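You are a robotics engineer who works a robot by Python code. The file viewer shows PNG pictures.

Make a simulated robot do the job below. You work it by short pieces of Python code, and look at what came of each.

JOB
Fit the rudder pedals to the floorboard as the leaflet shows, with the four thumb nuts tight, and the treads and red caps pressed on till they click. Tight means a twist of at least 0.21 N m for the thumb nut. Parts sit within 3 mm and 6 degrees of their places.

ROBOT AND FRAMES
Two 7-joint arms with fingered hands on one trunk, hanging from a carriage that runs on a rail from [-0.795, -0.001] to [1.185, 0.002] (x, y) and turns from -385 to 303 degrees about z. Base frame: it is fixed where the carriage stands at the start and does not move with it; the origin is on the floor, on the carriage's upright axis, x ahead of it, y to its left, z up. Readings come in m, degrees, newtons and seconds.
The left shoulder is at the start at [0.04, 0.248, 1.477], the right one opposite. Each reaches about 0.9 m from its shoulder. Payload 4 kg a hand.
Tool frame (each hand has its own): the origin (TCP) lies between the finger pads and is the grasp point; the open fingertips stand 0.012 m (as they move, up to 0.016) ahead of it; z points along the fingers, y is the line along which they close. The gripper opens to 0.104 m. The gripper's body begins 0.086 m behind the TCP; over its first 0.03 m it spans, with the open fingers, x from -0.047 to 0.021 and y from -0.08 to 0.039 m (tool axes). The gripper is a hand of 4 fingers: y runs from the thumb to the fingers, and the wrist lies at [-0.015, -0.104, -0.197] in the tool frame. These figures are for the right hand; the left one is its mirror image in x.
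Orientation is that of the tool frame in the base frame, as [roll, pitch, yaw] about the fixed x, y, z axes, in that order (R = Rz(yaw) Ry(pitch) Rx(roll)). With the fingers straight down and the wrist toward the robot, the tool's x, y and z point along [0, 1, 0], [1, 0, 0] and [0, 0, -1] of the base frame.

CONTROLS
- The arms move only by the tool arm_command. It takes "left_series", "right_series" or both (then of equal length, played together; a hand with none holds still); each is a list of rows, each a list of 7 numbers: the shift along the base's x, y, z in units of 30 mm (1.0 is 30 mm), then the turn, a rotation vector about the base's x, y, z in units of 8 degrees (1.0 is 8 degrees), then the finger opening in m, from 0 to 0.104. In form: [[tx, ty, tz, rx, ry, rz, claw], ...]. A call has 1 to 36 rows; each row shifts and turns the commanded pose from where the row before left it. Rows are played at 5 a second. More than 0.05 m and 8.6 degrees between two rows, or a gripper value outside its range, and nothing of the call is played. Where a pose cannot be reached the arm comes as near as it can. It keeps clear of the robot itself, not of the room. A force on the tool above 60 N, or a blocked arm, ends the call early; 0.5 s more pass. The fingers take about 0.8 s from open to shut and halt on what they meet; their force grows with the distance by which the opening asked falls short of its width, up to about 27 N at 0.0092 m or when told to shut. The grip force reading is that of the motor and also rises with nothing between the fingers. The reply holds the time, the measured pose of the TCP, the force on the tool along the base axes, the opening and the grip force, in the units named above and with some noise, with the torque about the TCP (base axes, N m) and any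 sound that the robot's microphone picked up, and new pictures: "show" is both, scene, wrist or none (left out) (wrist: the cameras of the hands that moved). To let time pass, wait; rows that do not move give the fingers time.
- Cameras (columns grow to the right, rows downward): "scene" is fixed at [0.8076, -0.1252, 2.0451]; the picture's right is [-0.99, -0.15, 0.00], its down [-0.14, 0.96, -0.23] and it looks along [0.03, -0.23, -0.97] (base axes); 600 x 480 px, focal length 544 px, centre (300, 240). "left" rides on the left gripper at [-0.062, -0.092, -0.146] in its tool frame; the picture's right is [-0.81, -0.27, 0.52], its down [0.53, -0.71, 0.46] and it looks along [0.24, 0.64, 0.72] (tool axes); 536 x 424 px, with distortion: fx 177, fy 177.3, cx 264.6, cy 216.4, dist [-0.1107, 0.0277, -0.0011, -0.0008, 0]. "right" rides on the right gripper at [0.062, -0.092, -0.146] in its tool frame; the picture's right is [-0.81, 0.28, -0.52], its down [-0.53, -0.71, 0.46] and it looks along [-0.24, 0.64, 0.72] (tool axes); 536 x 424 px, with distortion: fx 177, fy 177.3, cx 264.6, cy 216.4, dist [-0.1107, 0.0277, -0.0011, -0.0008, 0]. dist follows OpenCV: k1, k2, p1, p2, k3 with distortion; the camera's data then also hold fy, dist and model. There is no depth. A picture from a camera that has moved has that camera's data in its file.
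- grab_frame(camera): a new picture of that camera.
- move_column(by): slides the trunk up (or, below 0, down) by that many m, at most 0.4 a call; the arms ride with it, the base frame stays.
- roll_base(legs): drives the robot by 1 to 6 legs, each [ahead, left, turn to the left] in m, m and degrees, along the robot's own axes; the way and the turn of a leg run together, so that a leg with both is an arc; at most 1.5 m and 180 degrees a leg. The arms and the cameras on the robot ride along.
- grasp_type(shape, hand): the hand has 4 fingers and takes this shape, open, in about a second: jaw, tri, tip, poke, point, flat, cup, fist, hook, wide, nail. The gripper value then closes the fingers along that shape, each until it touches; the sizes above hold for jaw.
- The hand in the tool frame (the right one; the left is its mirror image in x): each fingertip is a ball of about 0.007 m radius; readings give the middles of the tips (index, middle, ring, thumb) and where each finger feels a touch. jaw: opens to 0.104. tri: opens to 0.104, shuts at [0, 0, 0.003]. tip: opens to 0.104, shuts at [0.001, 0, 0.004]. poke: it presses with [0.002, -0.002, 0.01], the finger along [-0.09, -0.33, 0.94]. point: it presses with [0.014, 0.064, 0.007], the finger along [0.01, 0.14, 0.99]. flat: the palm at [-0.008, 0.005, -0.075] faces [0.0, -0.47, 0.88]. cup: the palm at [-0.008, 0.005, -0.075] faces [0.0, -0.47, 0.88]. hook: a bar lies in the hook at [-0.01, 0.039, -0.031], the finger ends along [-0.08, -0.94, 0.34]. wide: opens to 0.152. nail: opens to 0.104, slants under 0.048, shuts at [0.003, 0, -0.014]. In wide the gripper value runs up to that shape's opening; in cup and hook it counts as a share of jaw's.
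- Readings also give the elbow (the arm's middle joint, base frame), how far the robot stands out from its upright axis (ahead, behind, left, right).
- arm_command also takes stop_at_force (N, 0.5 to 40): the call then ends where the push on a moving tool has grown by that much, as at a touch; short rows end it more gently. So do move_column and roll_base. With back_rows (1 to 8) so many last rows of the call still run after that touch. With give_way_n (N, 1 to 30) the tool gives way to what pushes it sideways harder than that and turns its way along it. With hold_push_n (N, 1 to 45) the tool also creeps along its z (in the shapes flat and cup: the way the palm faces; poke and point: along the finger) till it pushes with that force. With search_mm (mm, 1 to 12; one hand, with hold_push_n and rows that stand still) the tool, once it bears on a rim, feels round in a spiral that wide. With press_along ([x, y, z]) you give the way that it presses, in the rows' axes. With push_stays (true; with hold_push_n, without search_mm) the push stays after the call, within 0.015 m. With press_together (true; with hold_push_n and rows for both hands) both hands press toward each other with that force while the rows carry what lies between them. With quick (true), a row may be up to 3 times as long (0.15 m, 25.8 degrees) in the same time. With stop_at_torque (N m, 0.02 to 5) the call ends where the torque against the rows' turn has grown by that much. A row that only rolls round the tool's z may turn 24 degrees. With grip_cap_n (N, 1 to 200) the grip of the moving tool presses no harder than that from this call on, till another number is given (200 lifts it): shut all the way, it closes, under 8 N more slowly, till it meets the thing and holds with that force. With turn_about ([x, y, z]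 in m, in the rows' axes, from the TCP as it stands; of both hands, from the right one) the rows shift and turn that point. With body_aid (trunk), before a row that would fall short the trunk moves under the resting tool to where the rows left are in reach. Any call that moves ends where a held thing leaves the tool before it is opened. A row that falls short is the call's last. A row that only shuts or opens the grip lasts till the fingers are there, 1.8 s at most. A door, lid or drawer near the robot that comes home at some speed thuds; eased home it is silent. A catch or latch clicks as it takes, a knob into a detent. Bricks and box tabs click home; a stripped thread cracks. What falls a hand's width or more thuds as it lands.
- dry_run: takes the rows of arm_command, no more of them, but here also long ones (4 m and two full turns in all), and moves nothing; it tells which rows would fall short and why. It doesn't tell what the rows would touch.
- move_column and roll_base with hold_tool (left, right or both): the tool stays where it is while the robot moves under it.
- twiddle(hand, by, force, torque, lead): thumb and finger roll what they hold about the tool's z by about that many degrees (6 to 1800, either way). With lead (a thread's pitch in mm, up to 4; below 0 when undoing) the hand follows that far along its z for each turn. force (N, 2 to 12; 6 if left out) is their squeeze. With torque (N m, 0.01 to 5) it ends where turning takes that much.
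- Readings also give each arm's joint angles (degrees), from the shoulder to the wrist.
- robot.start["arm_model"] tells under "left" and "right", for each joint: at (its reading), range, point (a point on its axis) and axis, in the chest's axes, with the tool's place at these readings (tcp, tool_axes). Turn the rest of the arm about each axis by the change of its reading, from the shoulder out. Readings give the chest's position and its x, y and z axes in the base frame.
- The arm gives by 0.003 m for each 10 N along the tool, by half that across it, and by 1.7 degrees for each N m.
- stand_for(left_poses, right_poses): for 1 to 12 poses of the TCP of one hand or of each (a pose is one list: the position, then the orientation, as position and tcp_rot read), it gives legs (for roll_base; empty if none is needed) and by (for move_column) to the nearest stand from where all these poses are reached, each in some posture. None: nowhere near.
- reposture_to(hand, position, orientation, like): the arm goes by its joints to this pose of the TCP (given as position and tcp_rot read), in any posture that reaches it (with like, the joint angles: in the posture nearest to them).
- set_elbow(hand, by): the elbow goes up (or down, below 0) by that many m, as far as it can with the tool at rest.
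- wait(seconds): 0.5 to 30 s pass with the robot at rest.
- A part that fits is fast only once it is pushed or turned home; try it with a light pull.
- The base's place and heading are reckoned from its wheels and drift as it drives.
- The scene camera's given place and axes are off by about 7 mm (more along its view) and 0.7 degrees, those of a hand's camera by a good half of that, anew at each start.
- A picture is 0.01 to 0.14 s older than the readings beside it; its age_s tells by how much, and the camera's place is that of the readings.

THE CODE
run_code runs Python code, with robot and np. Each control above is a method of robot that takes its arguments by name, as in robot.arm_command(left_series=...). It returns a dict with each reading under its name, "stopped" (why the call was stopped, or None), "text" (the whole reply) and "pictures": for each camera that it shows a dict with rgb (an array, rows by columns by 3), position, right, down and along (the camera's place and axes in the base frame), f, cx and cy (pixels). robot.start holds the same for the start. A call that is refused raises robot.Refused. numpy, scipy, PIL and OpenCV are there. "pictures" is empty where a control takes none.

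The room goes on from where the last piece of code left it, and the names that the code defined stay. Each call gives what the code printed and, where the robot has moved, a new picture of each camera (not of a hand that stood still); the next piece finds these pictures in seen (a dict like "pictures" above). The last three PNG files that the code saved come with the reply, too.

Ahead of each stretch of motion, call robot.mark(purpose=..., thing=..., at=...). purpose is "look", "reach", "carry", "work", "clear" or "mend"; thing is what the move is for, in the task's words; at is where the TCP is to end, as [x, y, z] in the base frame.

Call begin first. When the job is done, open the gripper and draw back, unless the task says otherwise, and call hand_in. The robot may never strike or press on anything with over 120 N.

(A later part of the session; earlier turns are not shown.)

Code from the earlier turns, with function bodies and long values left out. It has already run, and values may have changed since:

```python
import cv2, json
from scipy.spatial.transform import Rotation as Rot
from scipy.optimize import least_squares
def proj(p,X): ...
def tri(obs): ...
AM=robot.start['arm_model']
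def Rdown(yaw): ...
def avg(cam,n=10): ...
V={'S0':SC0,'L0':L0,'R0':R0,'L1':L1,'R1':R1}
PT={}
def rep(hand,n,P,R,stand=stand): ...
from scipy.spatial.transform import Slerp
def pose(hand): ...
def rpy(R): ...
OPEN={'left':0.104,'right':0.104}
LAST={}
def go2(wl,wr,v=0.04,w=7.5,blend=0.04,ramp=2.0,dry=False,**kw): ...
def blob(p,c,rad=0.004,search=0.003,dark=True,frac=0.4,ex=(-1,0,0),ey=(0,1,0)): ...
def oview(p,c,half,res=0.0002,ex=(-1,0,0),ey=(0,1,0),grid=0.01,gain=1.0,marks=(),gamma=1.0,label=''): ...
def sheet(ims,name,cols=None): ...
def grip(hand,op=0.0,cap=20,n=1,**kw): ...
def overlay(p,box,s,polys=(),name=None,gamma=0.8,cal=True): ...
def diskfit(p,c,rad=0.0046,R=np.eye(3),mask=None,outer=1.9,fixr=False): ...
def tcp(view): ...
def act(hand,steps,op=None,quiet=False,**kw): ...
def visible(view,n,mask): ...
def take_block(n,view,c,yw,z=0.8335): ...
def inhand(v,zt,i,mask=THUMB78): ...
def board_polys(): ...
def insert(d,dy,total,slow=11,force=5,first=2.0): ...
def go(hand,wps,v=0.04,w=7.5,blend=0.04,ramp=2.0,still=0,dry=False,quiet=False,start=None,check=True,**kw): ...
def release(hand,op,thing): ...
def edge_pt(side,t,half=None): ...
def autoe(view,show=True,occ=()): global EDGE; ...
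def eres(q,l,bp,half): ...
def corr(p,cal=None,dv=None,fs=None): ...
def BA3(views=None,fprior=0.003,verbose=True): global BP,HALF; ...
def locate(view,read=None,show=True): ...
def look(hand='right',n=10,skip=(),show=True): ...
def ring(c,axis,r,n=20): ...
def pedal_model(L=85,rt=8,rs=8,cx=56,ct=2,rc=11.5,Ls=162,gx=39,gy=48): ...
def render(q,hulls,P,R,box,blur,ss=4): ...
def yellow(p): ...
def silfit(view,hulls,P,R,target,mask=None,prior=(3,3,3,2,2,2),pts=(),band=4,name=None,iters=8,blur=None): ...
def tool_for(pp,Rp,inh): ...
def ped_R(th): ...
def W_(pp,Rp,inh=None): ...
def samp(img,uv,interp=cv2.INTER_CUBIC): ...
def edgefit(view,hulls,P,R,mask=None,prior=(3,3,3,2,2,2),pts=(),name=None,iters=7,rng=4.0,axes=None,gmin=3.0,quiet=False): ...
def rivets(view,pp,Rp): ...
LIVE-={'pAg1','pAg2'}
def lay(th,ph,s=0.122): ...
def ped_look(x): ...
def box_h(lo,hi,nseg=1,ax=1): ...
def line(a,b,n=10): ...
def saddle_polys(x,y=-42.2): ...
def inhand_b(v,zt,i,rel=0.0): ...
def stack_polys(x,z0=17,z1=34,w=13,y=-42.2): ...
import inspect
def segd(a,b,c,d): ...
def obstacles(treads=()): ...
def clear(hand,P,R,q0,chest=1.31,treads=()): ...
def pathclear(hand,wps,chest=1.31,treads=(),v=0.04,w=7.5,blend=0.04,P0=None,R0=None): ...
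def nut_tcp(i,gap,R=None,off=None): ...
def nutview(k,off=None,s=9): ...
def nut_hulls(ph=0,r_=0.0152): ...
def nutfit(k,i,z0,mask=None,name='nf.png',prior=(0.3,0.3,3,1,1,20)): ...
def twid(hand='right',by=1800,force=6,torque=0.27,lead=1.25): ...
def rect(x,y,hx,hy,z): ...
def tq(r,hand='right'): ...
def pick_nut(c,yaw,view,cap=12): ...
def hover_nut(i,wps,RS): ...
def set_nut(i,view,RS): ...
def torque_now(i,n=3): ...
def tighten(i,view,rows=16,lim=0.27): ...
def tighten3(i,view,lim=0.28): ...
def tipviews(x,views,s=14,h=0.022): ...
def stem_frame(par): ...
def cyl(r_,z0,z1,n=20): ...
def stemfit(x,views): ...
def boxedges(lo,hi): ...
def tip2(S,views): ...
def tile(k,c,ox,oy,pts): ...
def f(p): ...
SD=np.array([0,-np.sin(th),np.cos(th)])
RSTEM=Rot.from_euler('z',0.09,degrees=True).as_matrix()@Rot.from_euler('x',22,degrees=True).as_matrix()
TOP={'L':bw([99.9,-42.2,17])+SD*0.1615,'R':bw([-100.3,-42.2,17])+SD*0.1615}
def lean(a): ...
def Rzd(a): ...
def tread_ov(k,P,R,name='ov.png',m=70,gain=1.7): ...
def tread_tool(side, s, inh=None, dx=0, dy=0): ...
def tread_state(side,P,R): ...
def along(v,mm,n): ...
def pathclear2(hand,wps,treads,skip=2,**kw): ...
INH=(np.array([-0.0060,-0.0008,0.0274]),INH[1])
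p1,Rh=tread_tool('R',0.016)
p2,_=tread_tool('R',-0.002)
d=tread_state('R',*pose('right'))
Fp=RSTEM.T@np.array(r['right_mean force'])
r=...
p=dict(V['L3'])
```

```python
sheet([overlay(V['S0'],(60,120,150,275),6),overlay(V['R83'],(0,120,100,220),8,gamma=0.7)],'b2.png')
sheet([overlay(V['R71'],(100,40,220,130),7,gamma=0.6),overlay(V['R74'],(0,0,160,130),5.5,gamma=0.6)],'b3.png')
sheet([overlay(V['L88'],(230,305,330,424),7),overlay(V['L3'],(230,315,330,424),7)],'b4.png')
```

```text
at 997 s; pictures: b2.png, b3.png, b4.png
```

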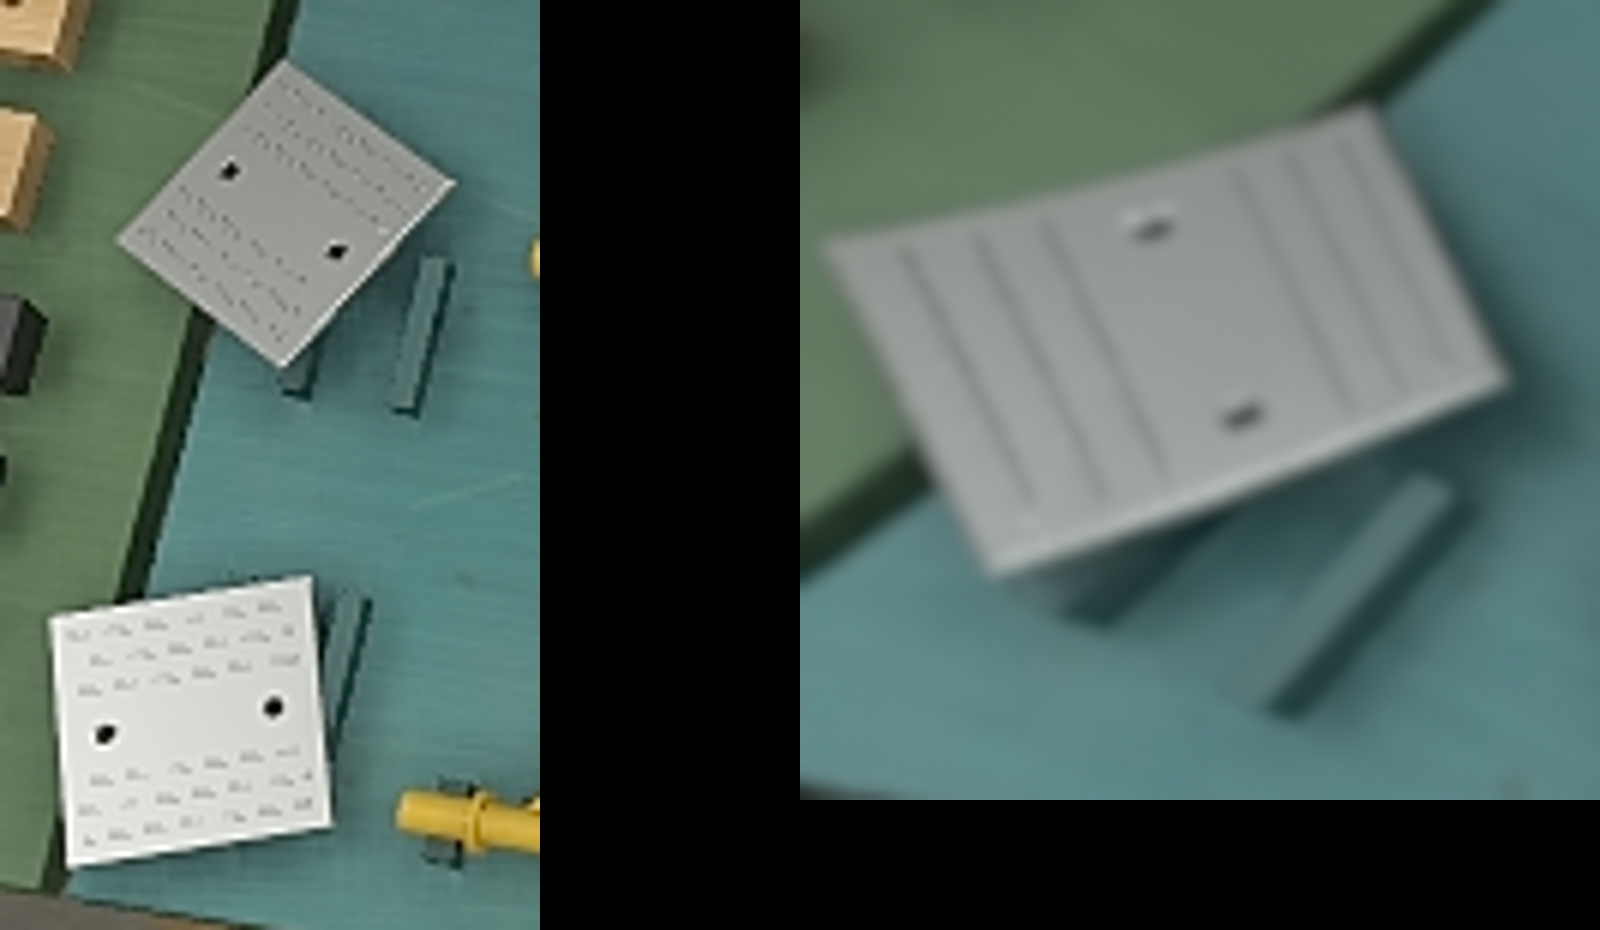

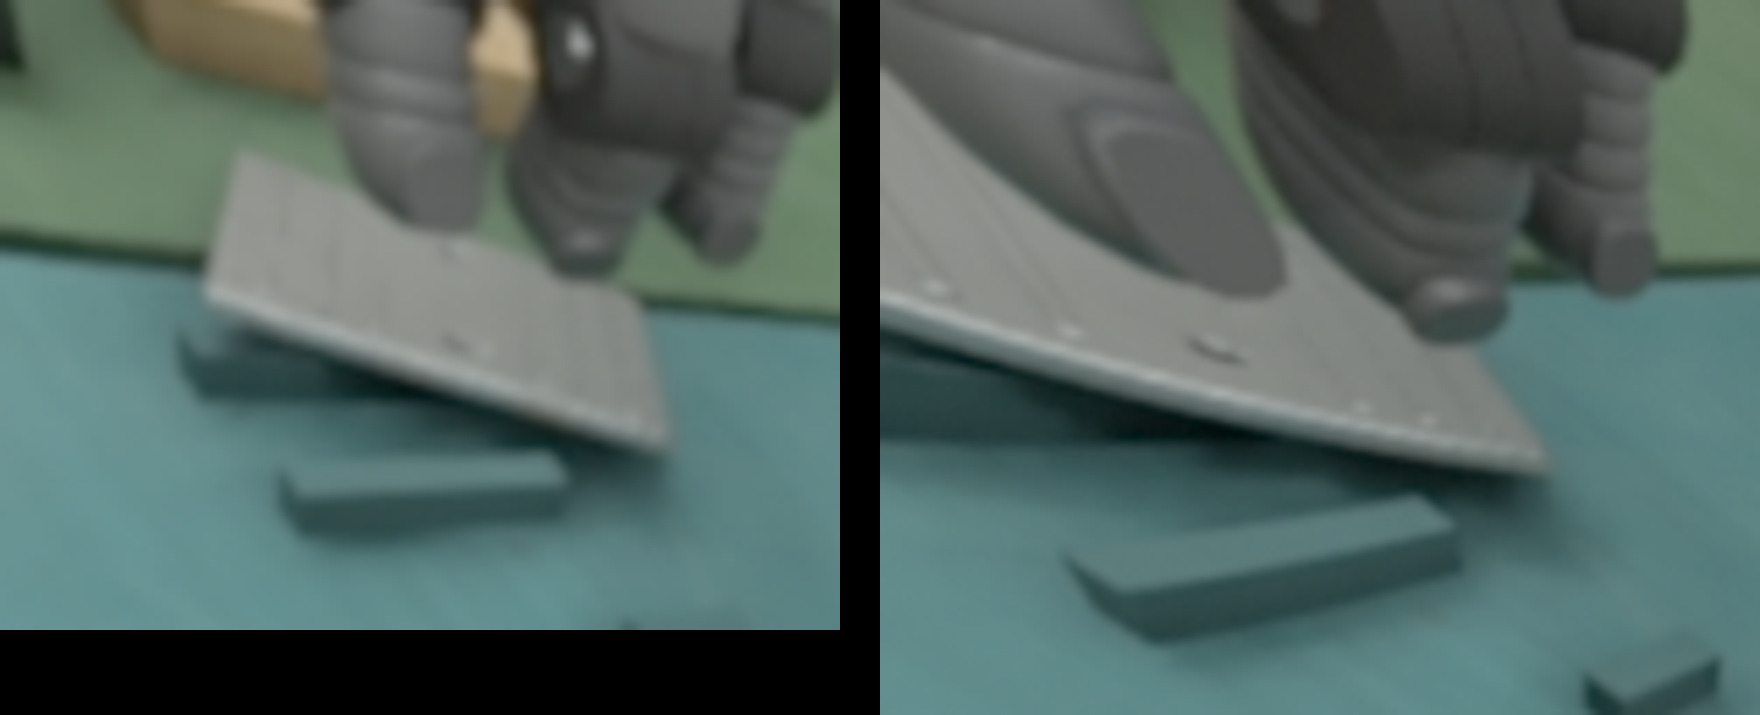

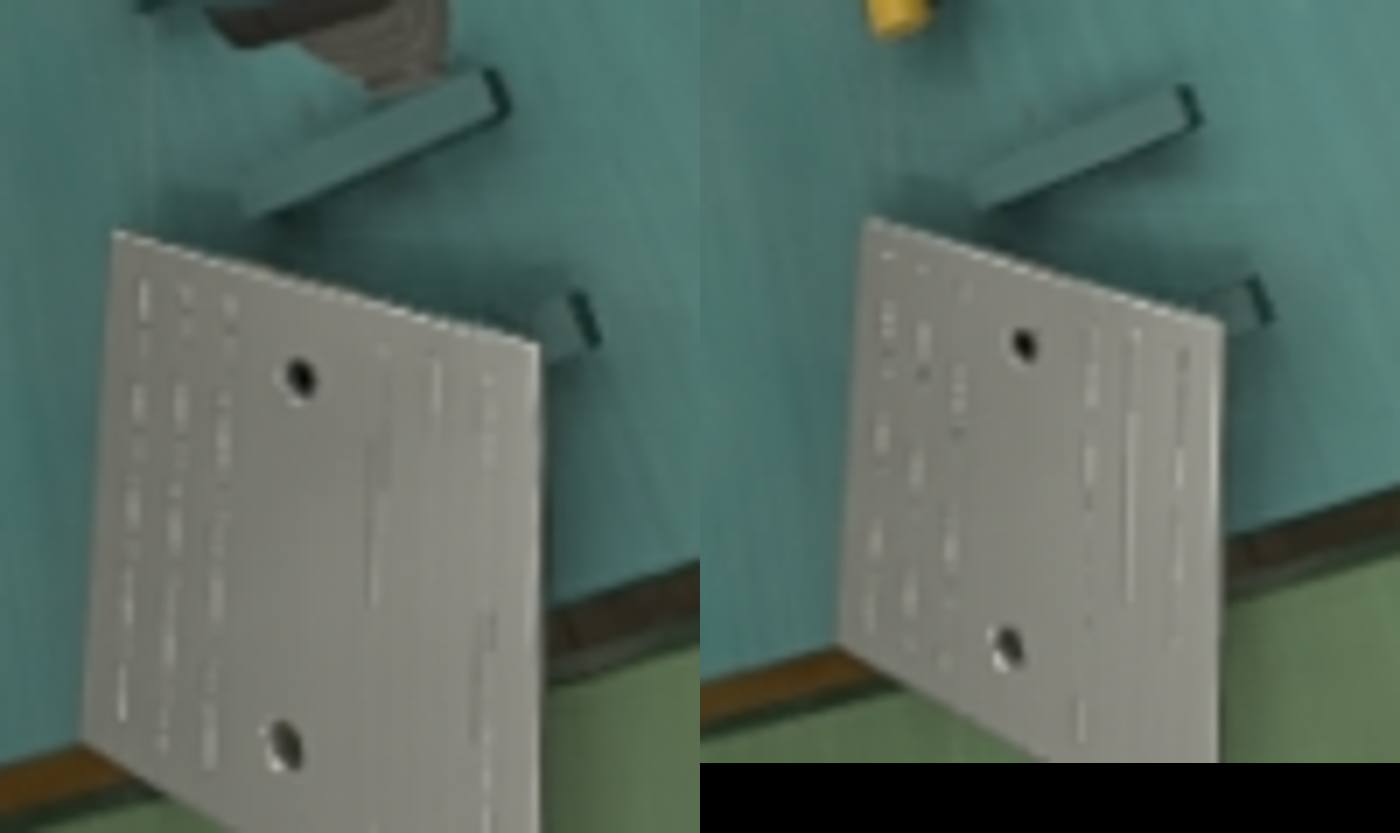

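```python
def cp(k,ox,oy,s,dx,pts): return [(k,n,np.array([(u-dx)/s+ox,v/s+oy])) for n,(u,v) in pts.items()]
o1=cp('S0',60,120,6,0,dict(A=(456,183),B=(282,368),C=(117,240),D=(287,60),n=(336,251),f=(230,171)))
o1+=cp('R83',0,120,8,800,dict(A=(1508,376),B=(993,566),C=(822,240),D=(1372,102),n=(1243,414),f=(1148,223)))
o1+=cp('R71',100,40,7,0,dict(A=(668,438),B=(205,286),C=(240,152)))
o1+=cp('L88',230,305,7,0,dict(A=(113,231),B=(542,345),D=(80,742),n=(301,379),f=(285,746)))
o1+=cp('L3',230,315,7,700,dict(A=(866,215),B=(1224,325),D=(836,647),n=(1023,345),f=(1008,648)))
o2=cp('S0',60,120,6,0,dict(A=(312,575),B=(332,826),C=(68,868),D=(49,618),n=(274,707),f=(105,734)))
o2+=cp('L88',0,0,2.5,0,dict(A=(881,769),B=(1007,628),C=(1299,800),D=(1104,989),n=(976,722),f=(1128,841)))
o2+=cp('L3',0,0,2.5,0,dict(A=(856,809),B=(965,696),C=(1154,844),D=(1014,985),n=(934,775),f=(1042,875)))
def plate_pts(a,b): return dict(A=[-a,-b,0],B=[-a,b,0],C=[a,b,0],D=[a,-b,0],n=[-32,0,0],f=[32,0,0])   # plate x along the holes
def ppose(x): return x[:3]/1000,Rot.from_euler('xyz',x[3:6],degrees=True).as_matrix()
def f(p):
    M=plate_pts(p[0],p[1]); out=[p[14:17]/0.8]
    for ob,x in ((o1,p[2:8]),(o2,p[8:14])):
        P,R=ppose(x)
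        for k,n,uv in ob: out.append((proj(corr(V[k]),P+R@np.array(M[n])/1000-(p[14:17]/1000 if k=='L88' else 0))-uv)/(0.25 if n in 'nf' else 0.5))
    return np.concatenate(out)
s=least_squares(f,[50,47,1330,-540,840,15,0,-28,1320,-329,834,0,0,18,0,0,0],loss='soft_l1'); print(s.x.round(1),np.sqrt(np.mean(s.fun**2)).round(2))
HP={1:ppose(s.x[2:8]),2:ppose(s.x[8:14])}; PA,PB=s.x[:2]
for j in (1,2): print(j,{n:(HP[j][0]+HP[j][1]@np.array(v)/1000).round(4).tolist() for n,v in plate_pts(PA,PB).items()},HP[j][1][:,2].round(3))
# neighbour bench edge height and rails
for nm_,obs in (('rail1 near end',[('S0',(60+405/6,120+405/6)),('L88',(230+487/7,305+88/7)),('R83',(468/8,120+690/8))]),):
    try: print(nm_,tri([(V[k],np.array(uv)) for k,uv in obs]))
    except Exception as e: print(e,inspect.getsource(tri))
```

```text
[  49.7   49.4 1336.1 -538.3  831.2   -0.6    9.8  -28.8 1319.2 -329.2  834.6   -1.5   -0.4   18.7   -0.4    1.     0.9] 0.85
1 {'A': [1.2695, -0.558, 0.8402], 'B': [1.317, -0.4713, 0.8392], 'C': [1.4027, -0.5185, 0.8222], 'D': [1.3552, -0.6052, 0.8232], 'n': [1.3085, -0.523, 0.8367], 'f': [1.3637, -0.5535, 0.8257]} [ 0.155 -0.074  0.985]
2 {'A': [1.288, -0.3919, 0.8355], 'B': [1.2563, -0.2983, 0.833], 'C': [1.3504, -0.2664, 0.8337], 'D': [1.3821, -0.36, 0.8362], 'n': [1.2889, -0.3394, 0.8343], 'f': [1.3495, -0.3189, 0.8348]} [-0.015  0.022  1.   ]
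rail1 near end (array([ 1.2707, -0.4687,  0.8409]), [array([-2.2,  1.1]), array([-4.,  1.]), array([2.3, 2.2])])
at 997 s; pictures: none, as the robot has not moved
```

```python
c=np.array([1.33,-0.44,0.8302])
def outline(j): 
    M=plate_pts(PA,PB); return np.array([HP[j][0]+HP[j][1]@np.array(M[n])/1000 for n in 'ABCDA'])
ims=[oview(V[k],c,(0.11,0.19),0.0004,grid=0.02,gain=g,marks=[outline(1),outline(2)],label=k) for k,g in (('S0',1.1),('L88',1.4),('L3',1.4))]
sheet(ims,'sh.png')
for ch in (1.31,1.38):
    stn=(0.8231,-90.2,ch)
    print(ch,[rep('left',n,P,R,stn) for n,P,R in (('h2',[1.319,-0.329,0.834],Rdown(18.7)),('h2b',[1.319,-0.329,0.834],Rdown(-71)),('h1',[1.33,-0.535,0.834],HP[1][1]@Rdown(0)),('L-90',[0.9315,-0.3505,0.843],Rdown(-90)),('R-90',[0.7315,-0.3505,0.843],Rdown(-90)),('L0',[0.9315,-0.3505,0.843],Rdown(0)),('R0',[0.7315,-0.3505,0.843],Rdown(0)))])
    for n,P,R in (('h2',[1.319,-0.329,0.834],Rdown(18.7)),('h1',[1.33,-0.535,0.834],HP[1][1]@Rdown(0)),('L-90',[0.9315,-0.3505,0.843],Rdown(-90)),('R-90',[0.7315,-0.3505,0.843],Rdown(-90))):
        q,e,el,o,mg=clear('left',P,R,LAST['r']['left_joint angles'],ch,('L','R')); print('  ',n,round(e,4),q.round(),el.round(2),round(mg),[(round(d*1000),n) for d,n in o])
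print(AM['left']['range'])
```

```text
1.31 ['h2:27', 'h2b:39', 'h1:50', 'L-90:31', 'R-90:42', 'L0:18', 'R0:24']
   h2 0.0 [-29.  10.  34. 117.  27. -59.  -6.] [1.15 0.09 1.02] 27 [(339, 'cam/treadL'), (354, 'cam/stemL'), (363, 'cam/stopL')]
   h1 0.0 [ 18.  44.  -4.  58.  80. -65. -55.] [ 1.29 -0.14  1.1 ] 50 [(335, 'knuck/treadL'), (346, 'neck/treadL'), (346, 'fing/treadL')]
   L-90 0.0 [ 13.  45. -46. 113.  67. -61. -49.] [ 1.29 -0.12  1.08] 31 [(84, 'knuck/stemL'), (85, 'neck/stemL'), (100, 'fing/stemL')]
   R-90 0.0 [ 28.  19. -66. 100.  50. -61. -28.] [ 1.15 -0.2   1.04] 42 [(84, 'knuck/stemR'), (86, 'neck/stemR'), (101, 'fing/stemR')]
1.38 ['h2:35', 'h2b:45', 'h1:38', 'L-90:41', 'R-90:39', 'L0:29', 'R0:26']
   h2 0.0 [-29.  11.  29. 106.  27. -48.  -7.] [1.15 0.09 1.09] 34 [(339, 'cam/treadL'), (354, 'cam/stemL'), (363, 'cam/stopL')]
   h1 0.0 [ 25.  36.  -2.  40.  76. -63. -68.] [ 1.26 -0.18  1.15] 38 [(335, 'knuck/treadL'), (346, 'neck/treadL'), (346, 'fing/treadL')]
   L-90 0.0 [  8.  39. -44. 103.  65. -58. -59.] [ 1.26 -0.1   1.12] 41 [(84, 'knuck/stemL'), (85, 'neck/stemL'), (100, 'fing/stemL')]
   R-90 0.0 [ 22.  15. -63.  89.  49. -56. -38.] [ 1.13 -0.18  1.09] 38 [(84, 'knuck/stemR'), (86, 'neck/stemR'), (101, 'fing/stemR')]
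[[-66.0, 170.0], [-23.0, 147.0], [-147.0, 147.0], [2.0, 144.0], [-164.0, 164.0], [-115.0, 115.0], [-172.0, 172.0]]
at 997 s; pictures: sh.png
```

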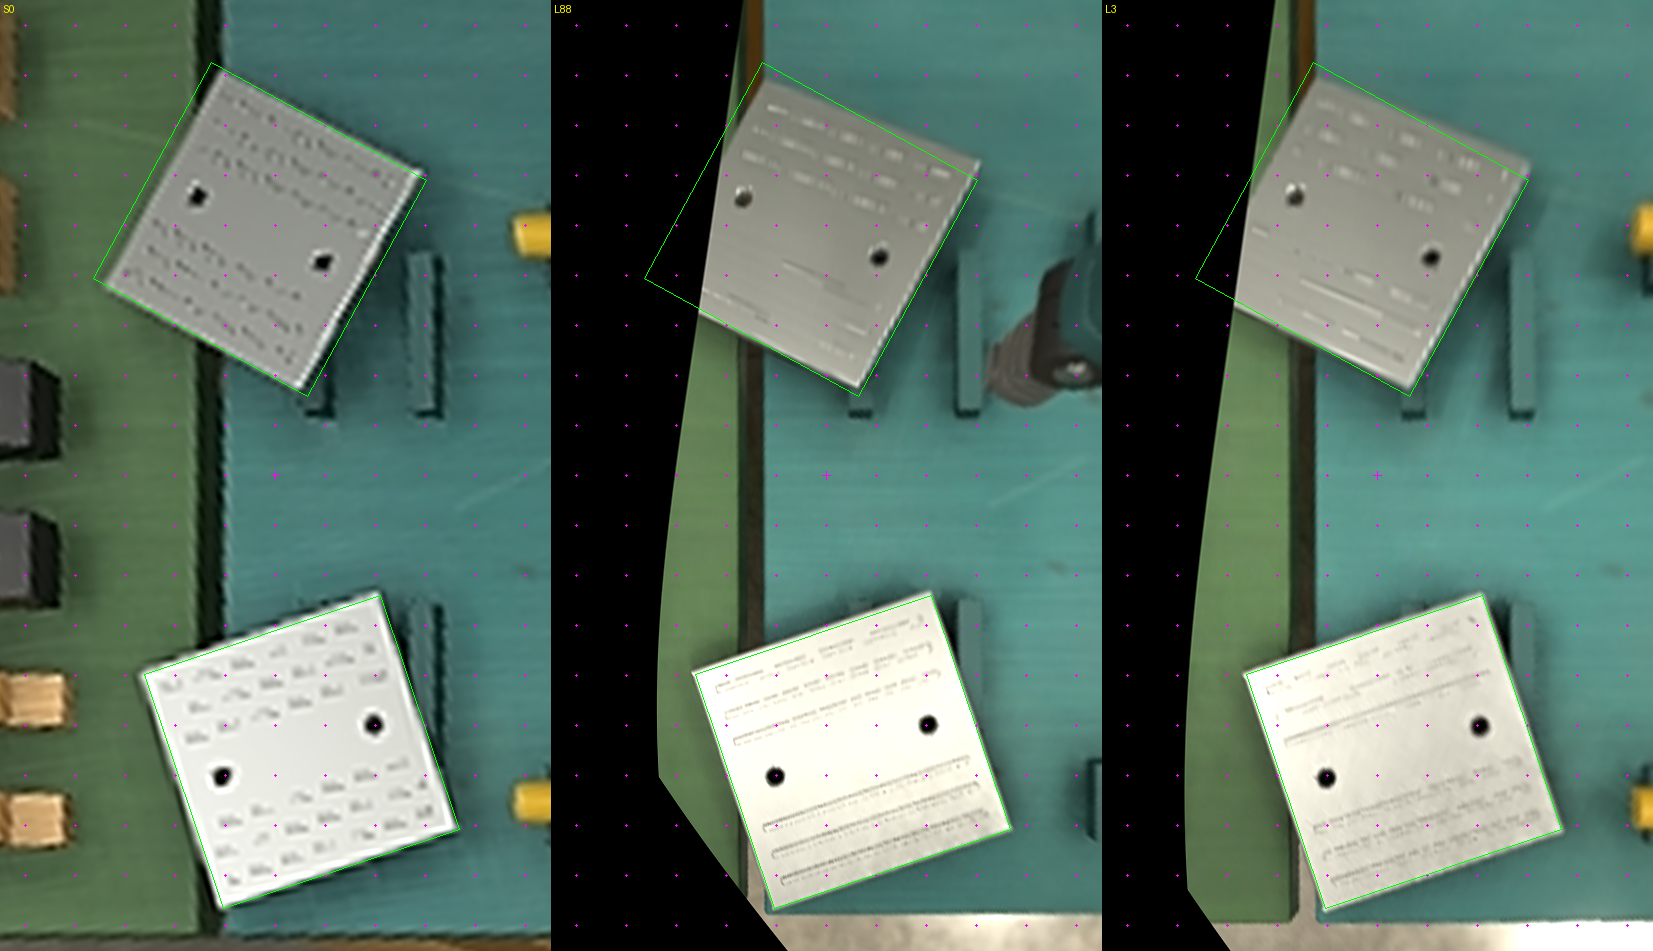

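```python
P,R=pose('right'); r1=PT['r1']; Rc=Rdown(25); sl=Slerp([0,1],Rot.from_matrix(np.array([R,Rc])))
wr=[(P+SD*0.055,None,0.05),([0.63,-0.575,1.075],sl(0.35).as_matrix(),0.05),([r1[0],r1[1],0.93],Rc,0.045),([r1[0],r1[1],0.862],Rc,0.045)]
pathclear2('right',wr,('L','R'),blend=0.025)
Rp2=Rdown(18.7); h2=np.array([1.3192,-0.3292,0.872])+Rp2[:,0]*0.001
wl=[([1.31,-0.34,0.915],Rdown(10),0.104),(h2,Rp2,0.104)]
go2(wl,wr,blend=0.025,dry=True)
```

```text
['-3 thumb/treadR j38', '14 thumb/treadR j37', '27 thumb/treadR j37', '32 thumb/treadR j39', '51 thumb/treadR j41', '54 thumb/treadR j45', '62 thumb/treadR j46', '75 neck/treadR j48', '71 cam/treadR j51', '60 cam/treadR j55', '56 cam/treadR j58', '57 cam/treadR j59']
17 every row is in reach
left fingertips at the last pose, as now bent (base frame): [[1.332, -0.384, 0.871], [1.349, -0.38, 0.87], [1.365, -0.375, 0.873], [1.301, -0.271, 0.873]]
right fingertips at the last pose, as now bent (base frame): [[0.609, -0.633, 0.857], [0.592, -0.64, 0.857], [0.561, -0.612, 0.916], [0.573, -0.578, 0.858]]
at 1002 s; pictures: scene
```

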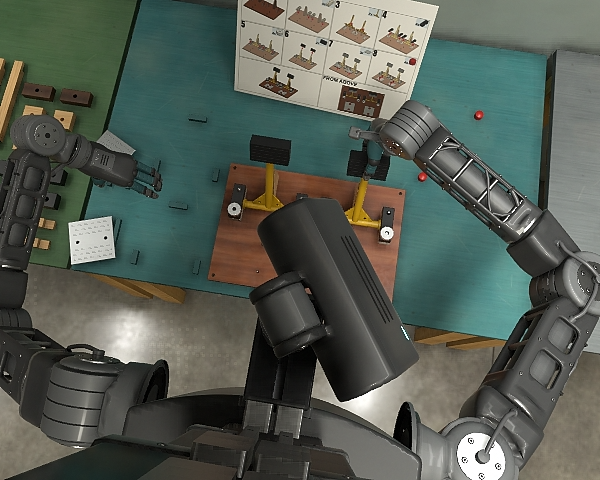

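```python
robot.mark(purpose='reach',thing='heel plate',at=h2.tolist())
r=go2(wl,wr,blend=0.025)
r=robot.grasp_type(shape='wide',hand='left'); LAST['r']=r; OPEN['left']=0.152; print(r['left_opening'],r['left_fingertips'])
LIVE|={'h2a','h2b'}
nm=look('left',10); print(nm,tcp(nm)[0],rpy(tcp(nm)[1]))
overlay(V[nm],(0,0,536,424),2.5,[outline(2),outline(1),PT['h2a'],PT['h2b']],'ov.png')
```

```text
t=1007.8 stopped=None
 left: pos [1.3203, -0.3283, 0.8727] rot [-180.0, 0.2, 18.6] F [-0.3, 0.0, 0.4] T [0.01, 0.0, -0.04] open 0.0968 grip 0.1 q [-33.2, 16.9, 34.1, 123.0, 30.0, -62.8, 1.8]
 right: pos [0.5864, -0.6082, 0.8614] rot [180.0, -0.1, 24.8] F [0.1, -0.1, 0.4] T [-0.01, 0.04, 0.01] open 0.0451 grip 0.0 q [55.0, 48.1, -78.9, 84.1, 56.2, -36.8, 19.4]
   left joints allow a turn about the tool's z of: [210.0, -250.0]
   right joints allow a turn about the tool's z of: [150.0, -80.0]
 chest z 1.3063
0.1485 [[-0.0058, 0.0821, -0.0137], [0.0119, 0.0823, -0.0114], [0.0285, 0.0791, -0.0128], [0.0002, -0.0832, -0.0138]]
L88 dv [0.92 0.29 0.02] [-0.01  0.    0.  ] sd [0.24 0.26 0.29] res {'h2b': [-0.1, 0.0], 'TL': [-0.0, -0.1]} {} edges 1 0.03
L88 [ 1.3201 -0.3286  0.8737] [-179.96   -0.03   18.54]
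at 1009 s; pictures: scene, right, left, ov.png
```

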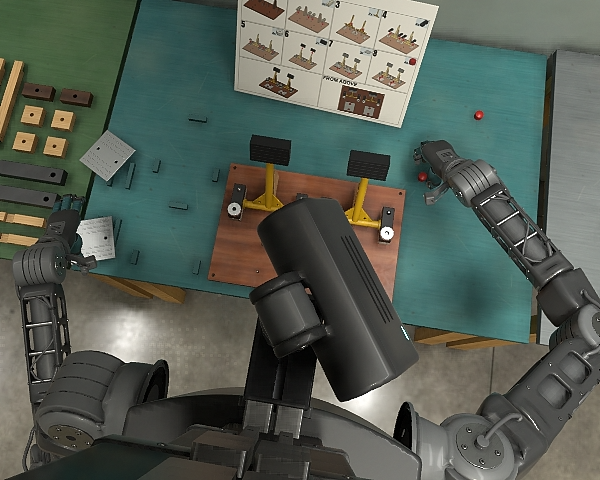

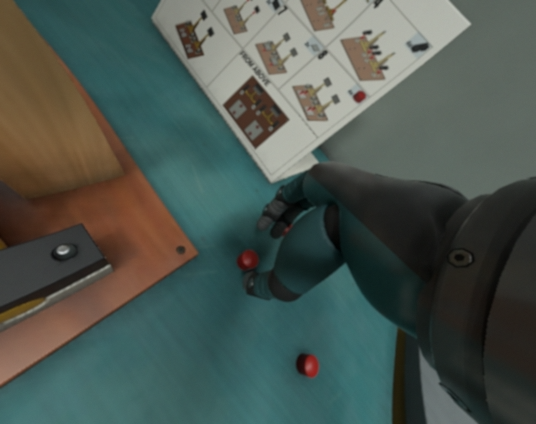

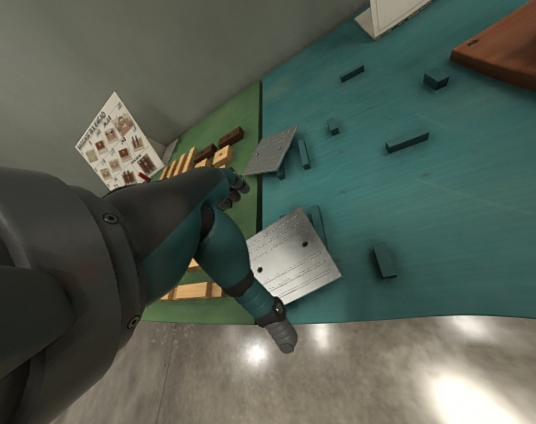

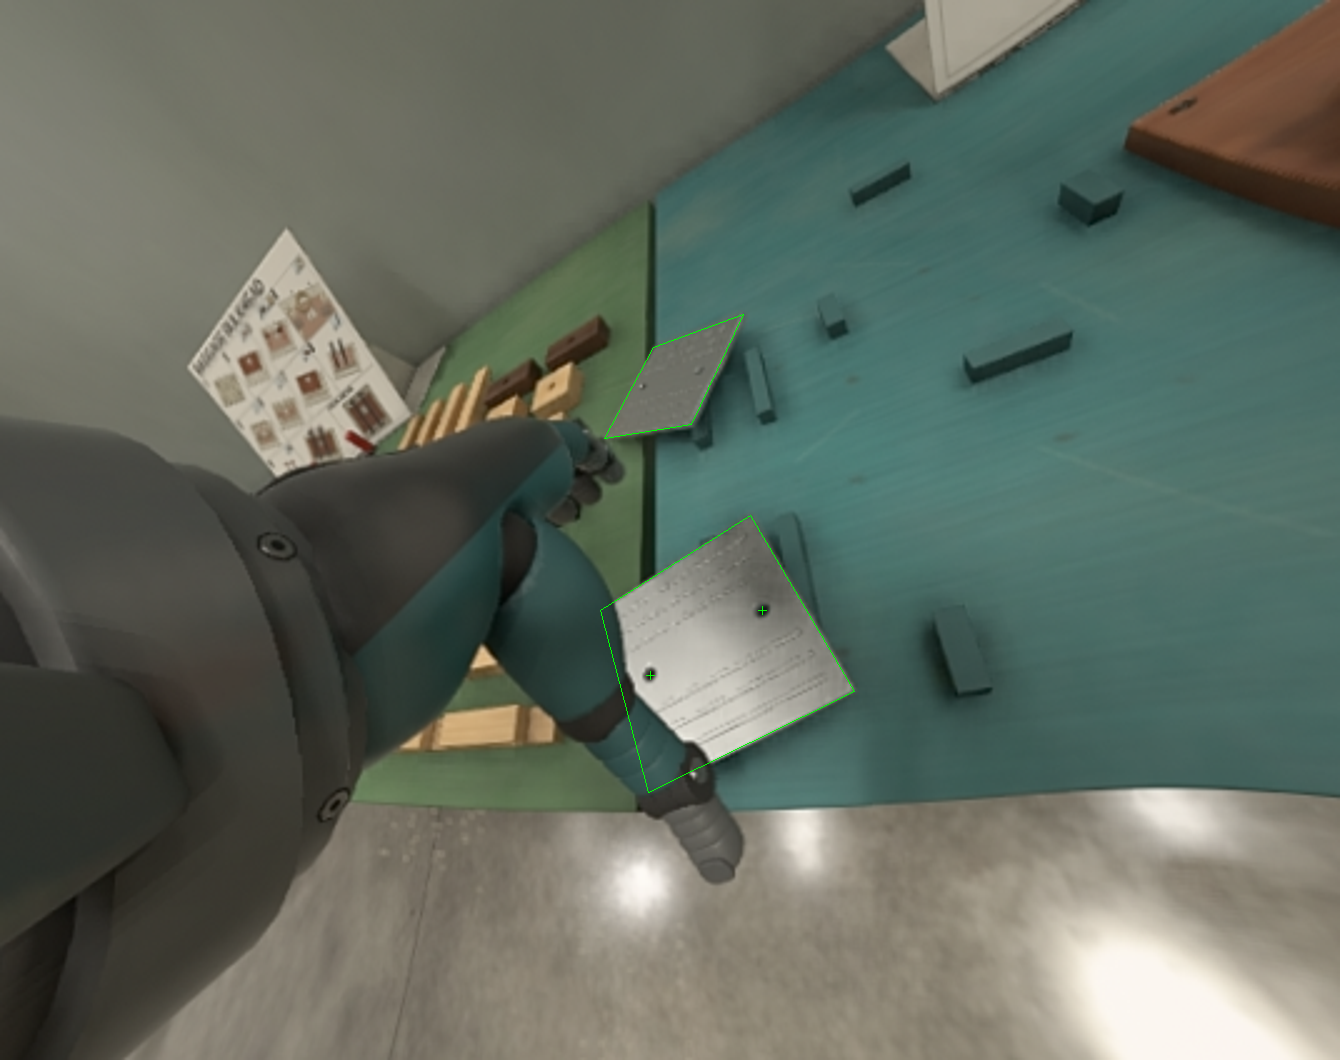

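```python
LIVE-={'h2a','h2b'}
c=np.array([1.3192,-0.3292,0.846])+Rp2[:,0]*0.001+Rp2[:,1]*0.0005
robot.mark(purpose='reach',thing='heel plate',at=[float(c[0]),float(c[1]),0.834])
r=go('left',[(c,Rp2,0.116)],v=0.008,w=2,ramp=1,start='L88',stop_at_force=4); print(r['left_fingertips'])
```

```text
t=1010.7 stopped=None
 left: pos [1.3209, -0.3295, 0.8469] rot [-180.0, 0.2, 18.6] F [0.0, -0.7, 0.5] T [0.02, 0.01, 0.0] open 0.1164 grip 0.1 q [-32.8, 16.0, 32.2, 119.3, 28.8, -58.9, 0.5]
   left joints allow a turn about the tool's z of: [210.0, -80.0]
 chest z 1.3063
[[-0.0065, 0.0639, -0.0004], [0.0108, 0.0651, -0.0001], [0.0278, 0.0657, -0.0034], [-0.0011, -0.0661, -0.0021]]
at 1011 s; pictures: scene, left
```

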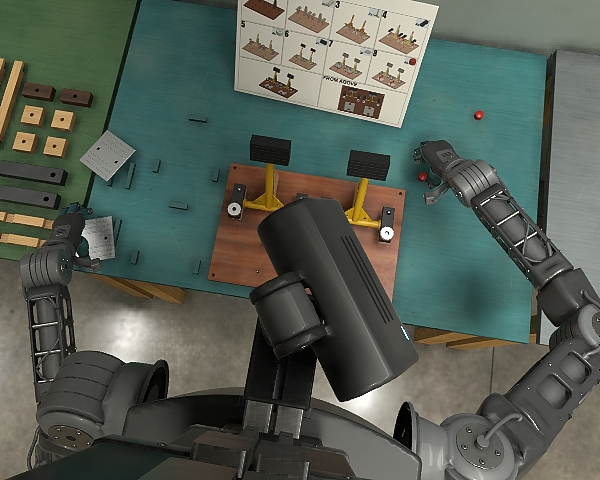

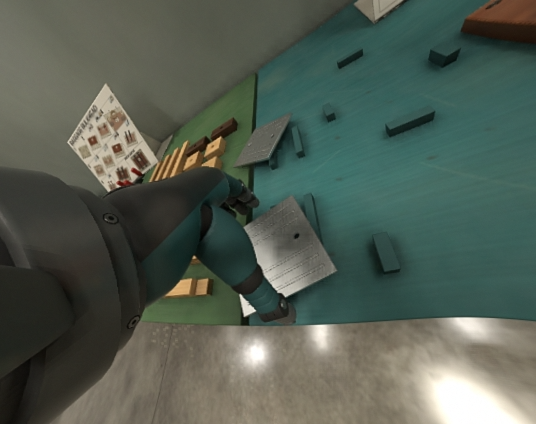

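```python
P,R=pose('left'); c=np.array([1.3192,-0.3292,0.8325])+Rp2[:,0]*0.001+Rp2[:,1]*0.0005
r=go('left',[(c,Rp2,0.116)],v=0.005,w=2,ramp=1,stop_at_force=4)
if not r['stopped']:
    r=grip('left',0.0,14,n=3)
    nm=look('left',10); print(nm,tcp(nm)[0],rpy(tcp(nm)[1]))
    overlay(V[nm],(190,160,370,340),5,[outline(2),PT['h2a'],PT['h2b']],'ov.png')
```

```text
t=1012.0 stopped=None
 left: pos [1.3187, -0.3288, 0.8323] rot [179.9, 0.0, 19.1] F [0.1, -1.1, -0.2] T [-0.01, -0.01, 0.01] open 0.1164 grip 0.0 q [-32.6, 15.2, 31.3, 117.5, 27.8, -56.9, 0.3]
   left joints allow a turn about the tool's z of: [210.0, -60.0]
 chest z 1.3063
t=1013.5 stopped=None
 left: pos [1.3188, -0.3284, 0.8328] rot [179.9, 0.0, 19.1] F [0.1, 0.2, 2.1] T [0.0, 0.04, -0.02] open 0.0931 grip 14.1 q [-32.6, 15.2, 31.4, 117.6, 27.8, -57.0, 0.4]
   left_mean force: [-0.06, 0.0, 0.25]
   left_touch: [[-0.0065, 0.0503, -0.0052], [0.011, 0.0506, -0.0012], [0.0277, 0.0505, -0.0011], [-0.001, -0.0505, -0.0007]]
   right_mean force: [0.02, 0.03, -0.08]
   left joints allow a turn about the tool's z of: [210.0, -60.0]
 chest z 1.3063
[[-0.0065, 0.0564, 0.003], [0.0109, 0.0536, 0.0042], [0.0281, 0.0554, 0.0], [-0.0008, -0.056, 0.0033]]
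L89 dv [-0.95  0.32 -0.54] [0. 0. 0.] sd [0.65 0.5  0.54] res {} {} edges 0 0.0
L89 [ 1.3192 -0.3286  0.8331] [179.94  -0.04  19.07]
at 1013 s; pictures: scene, left, ov.png
```

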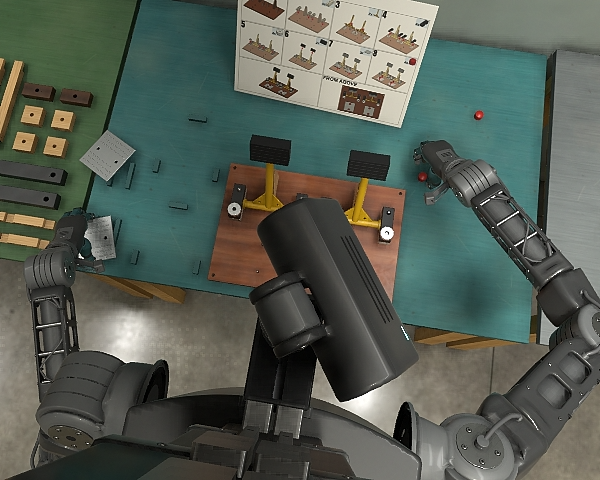

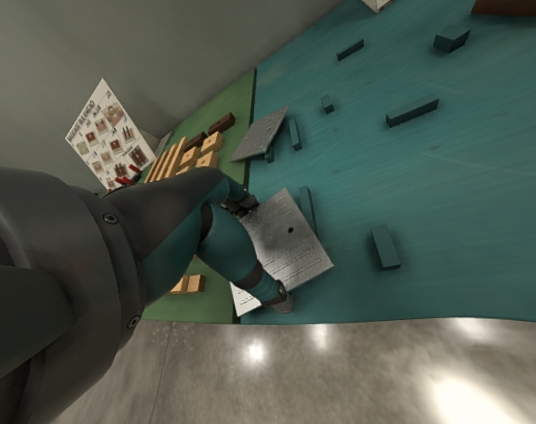

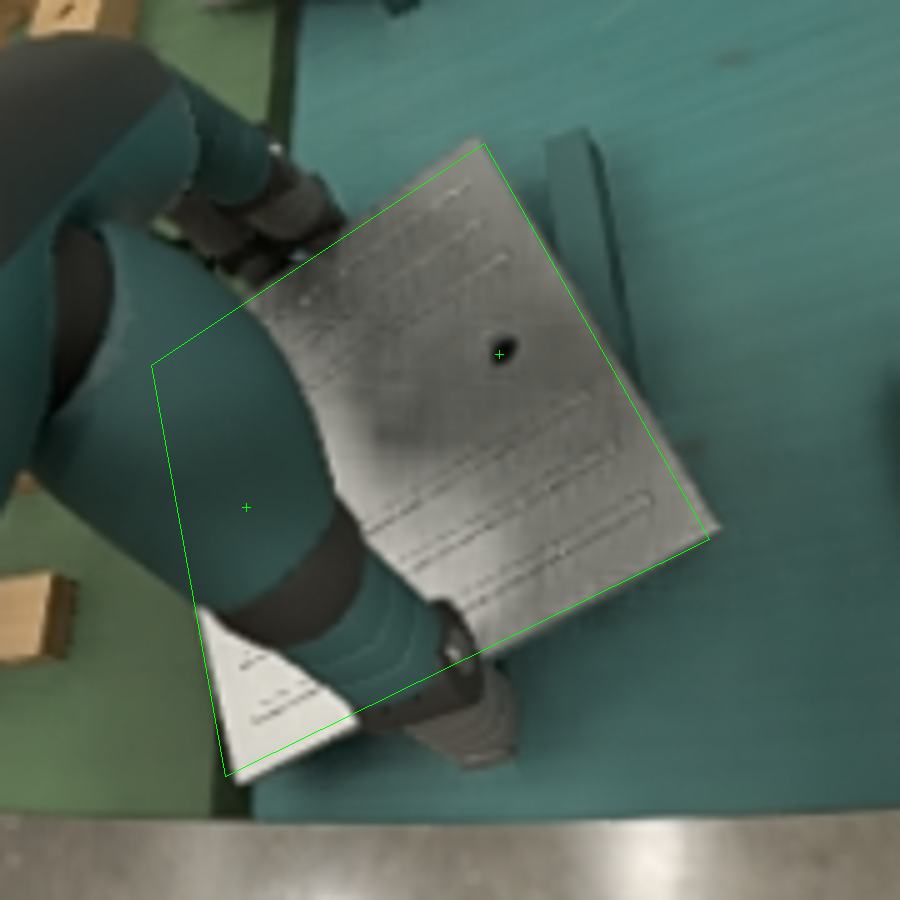

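```python
robot.mark(purpose='carry',thing='heel plate',at=[0.9315,-0.3505,0.85])
r=act('left',[(0,0,3),(0,0,5),(0,0,7),(0,0,8),(0,0,5)]); print(r['left_fingertips'])
nm=look('left',10); print(nm,tcp(nm)[0],rpy(tcp(nm)[1]))
PH=box_h((-50,-50,-4),(50,50,0),4,0)
pm=np.zeros((424,536),np.uint8)
cv2.fillPoly(pm,[np.array([[0,0],[265,0],[265,190],[262,206],[246,222],[260,258],[272,276],[290,283],[298,318],[266,318],[258,300],[232,288],[0,288]])],1); pm=pm>0
def platefit(k,inh,name='nf.png',prior=(3,3,2,2,2,4)):
    P,R=tcp(k); Pp,Rp=P+R@inh[0],R@inh[1]
    pts=[]
    for sx in (-1,1):
        c=Pp+Rp@np.array([sx*0.032,0,0]); uv=proj(corr(V[k]),c)
        if not pm[int(uv[1]),int(uv[0])]:
            b=blob(V[k],c,0.00375,0.004,ex=Rp[:,0],ey=Rp[:,1])[0]; d=diskfit(V[k],b,0.00375,R=Rp,outer=1.7); print('hole',sx,(R.T@(d[0]-P)*1000).round(1),np.round(d[1:],2))
            pts.append((np.array([sx*0.032,0,0]),proj(corr(V[k]),d[0])))
    Pf,Rf=edgefit(k,PH,Pp,Rp,pm,prior,pts,name=name,rng=3,axes=Rp)
    out=(R.T@(Pf-P),R.T@Rf); print(k,'plate in tool',(out[0]*1000).round(2),Rot.from_matrix(Rdown(0).T@out[1]).as_rotvec(degrees=True).round(2)); return out
inh0=(np.array([0,0,-0.0014]),Rdown(0).T@Rzd(1.5))
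inhA=platefit('L89',inh0,'nf0.png'); inhB=platefit(nm,inhA)
```

```text
t=1015.0 stopped=stopped in row 5 (left hand): the held thing left the tool; the commanded pose is now the measured one
 left: pos [1.32, -0.3274, 0.8531] rot [179.9, 0.0, 19.1] F [0.1, -0.1, -1.1] T [0.0, 0.03, 0.01] open 0.0366 grip 13.1 q [-33.1, 15.9, 32.7, 120.4, 28.7, -59.8, 1.2]
   left joints allow a turn about the tool's z of: [210.0, -90.0]
   stopped in row 5 (left hand): the held thing left the tool; the commanded pose is now the measured one
 chest z 1.3063
[[-0.006, 0.0227, 0.0034], [0.0106, 0.0235, 0.0037], [0.0282, 0.0484, 0.0013], [-0.0005, -0.0134, -0.0002]]
L90 dv [-0.07  1.15  0.52] [0. 0. 0.] sd [0.48 0.71 0.53] res {} {} edges 0 0.0
L90 [ 1.32   -0.3279  0.8528] [179.99  -0.07  19.15]
hole -1 [-33.1   0.7  -1.4] [  5.65 -67.71   0.07]
fit [-0.69 -1.65 -0.91 -1.97 -1.15 -0.19] sd [0.07 0.12 0.19 0.32 0.37 0.12] mad 0.19 bias 0.05 n 188
L89 plate in tool [-0.64  1.67 -0.49] [-1.95 -1.17  1.31]
hole -1 [-30.7  -3.3   0.3] [  8.02 -17.09   0.31]
fit [  3.02   0.52  -4.69   5.82 -10.2    2.15] sd [0.16 0.37 0.9  0.77 0.64 0.2 ] mad 0.69 bias 0.1 n 204
L90 plate in tool [2.46 1.23 4.15] [  3.97 -11.27   3.69]
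at 1016 s; pictures: scene, left, nf0.png, nf.png
```

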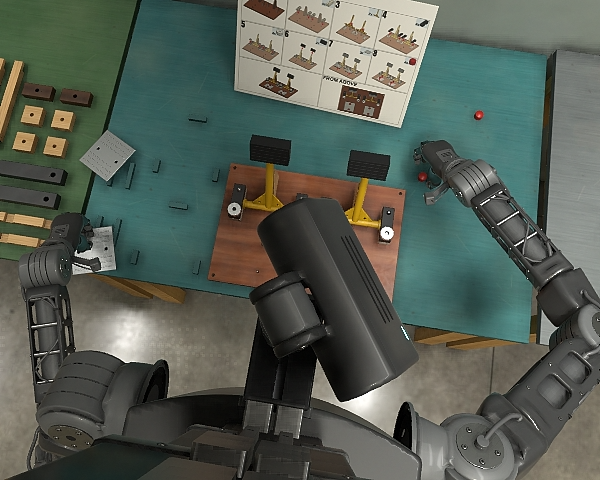

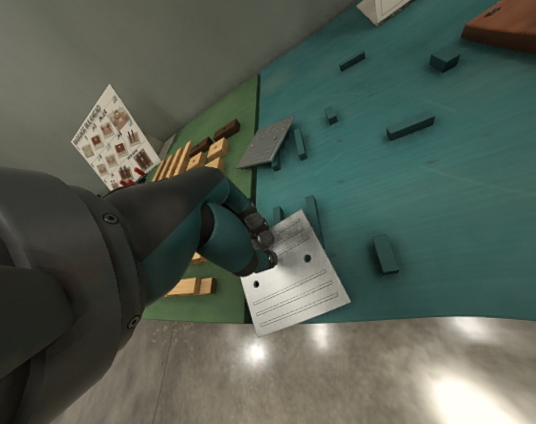

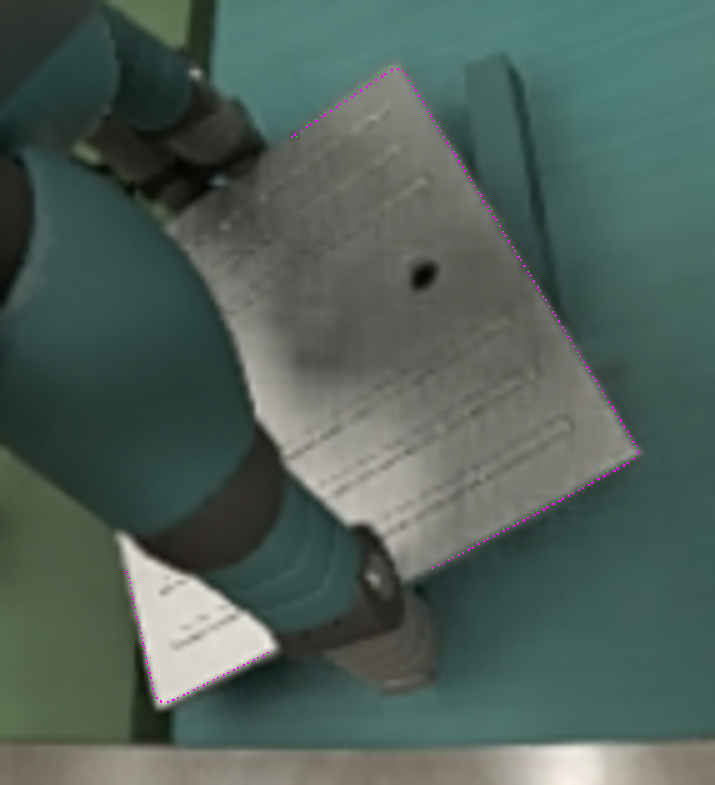

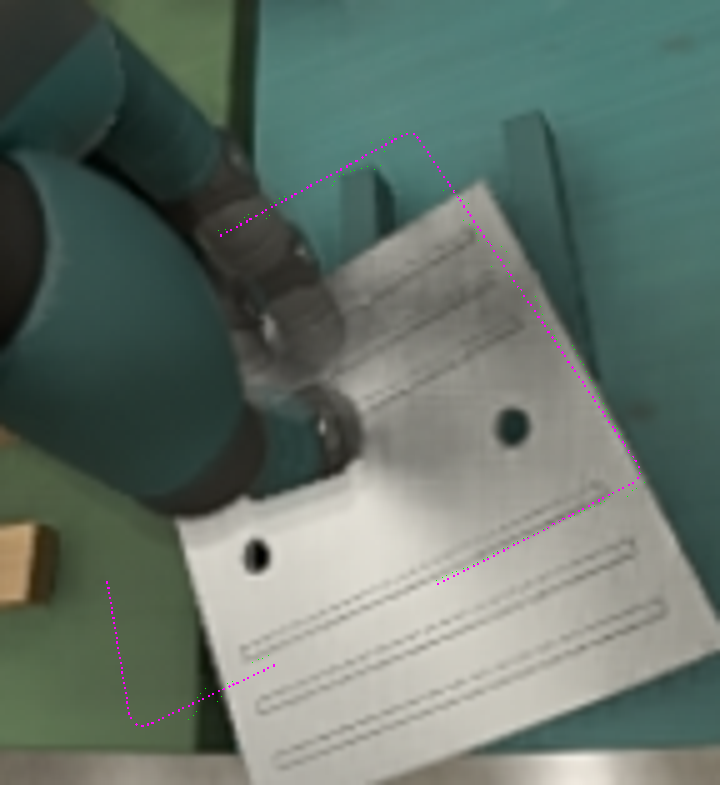

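```python
print(LAST['r']['text'].split('stopped')[-1], [l for l in LAST['r']['text'].split('\n') if 'heard' in l])
V['L91']=avg('left',8); V['S91']=avg('scene',6)
ims=[]
for k,x in (('L89',-0.0008),('L89',-0.0065),('L88',0.0)):
    P,R=tcp(k); c=P+R@np.array([x,0,-0.04])
    tips={'L89':[[-0.0065,0.0564,0.003],[-0.0008,-0.056,0.0033]],'L88':[[-0.0058,0.0821,-0.0137],[0.0002,-0.0832,-0.0138]]}[k]
    ims.append(oview(V[k],c,(0.1,0.06),0.00025,ex=R[:,1],ey=R[:,2],grid=0.01,gain=1.6,gamma=0.8,marks=[P+R@np.array(t) for t in tips],label=k))
sheet(ims[:2],'sh.png',1)
sheet([overlay(V['L91'],(215,185,375,345),5),overlay(V['S91'],(50,205,150,305),8)],'sh2.png')
```

```text
in row 5 (left hand): the held thing left the tool; the commanded pose is now the measured one []
at 1016 s; pictures: sh.png, sh2.png
```

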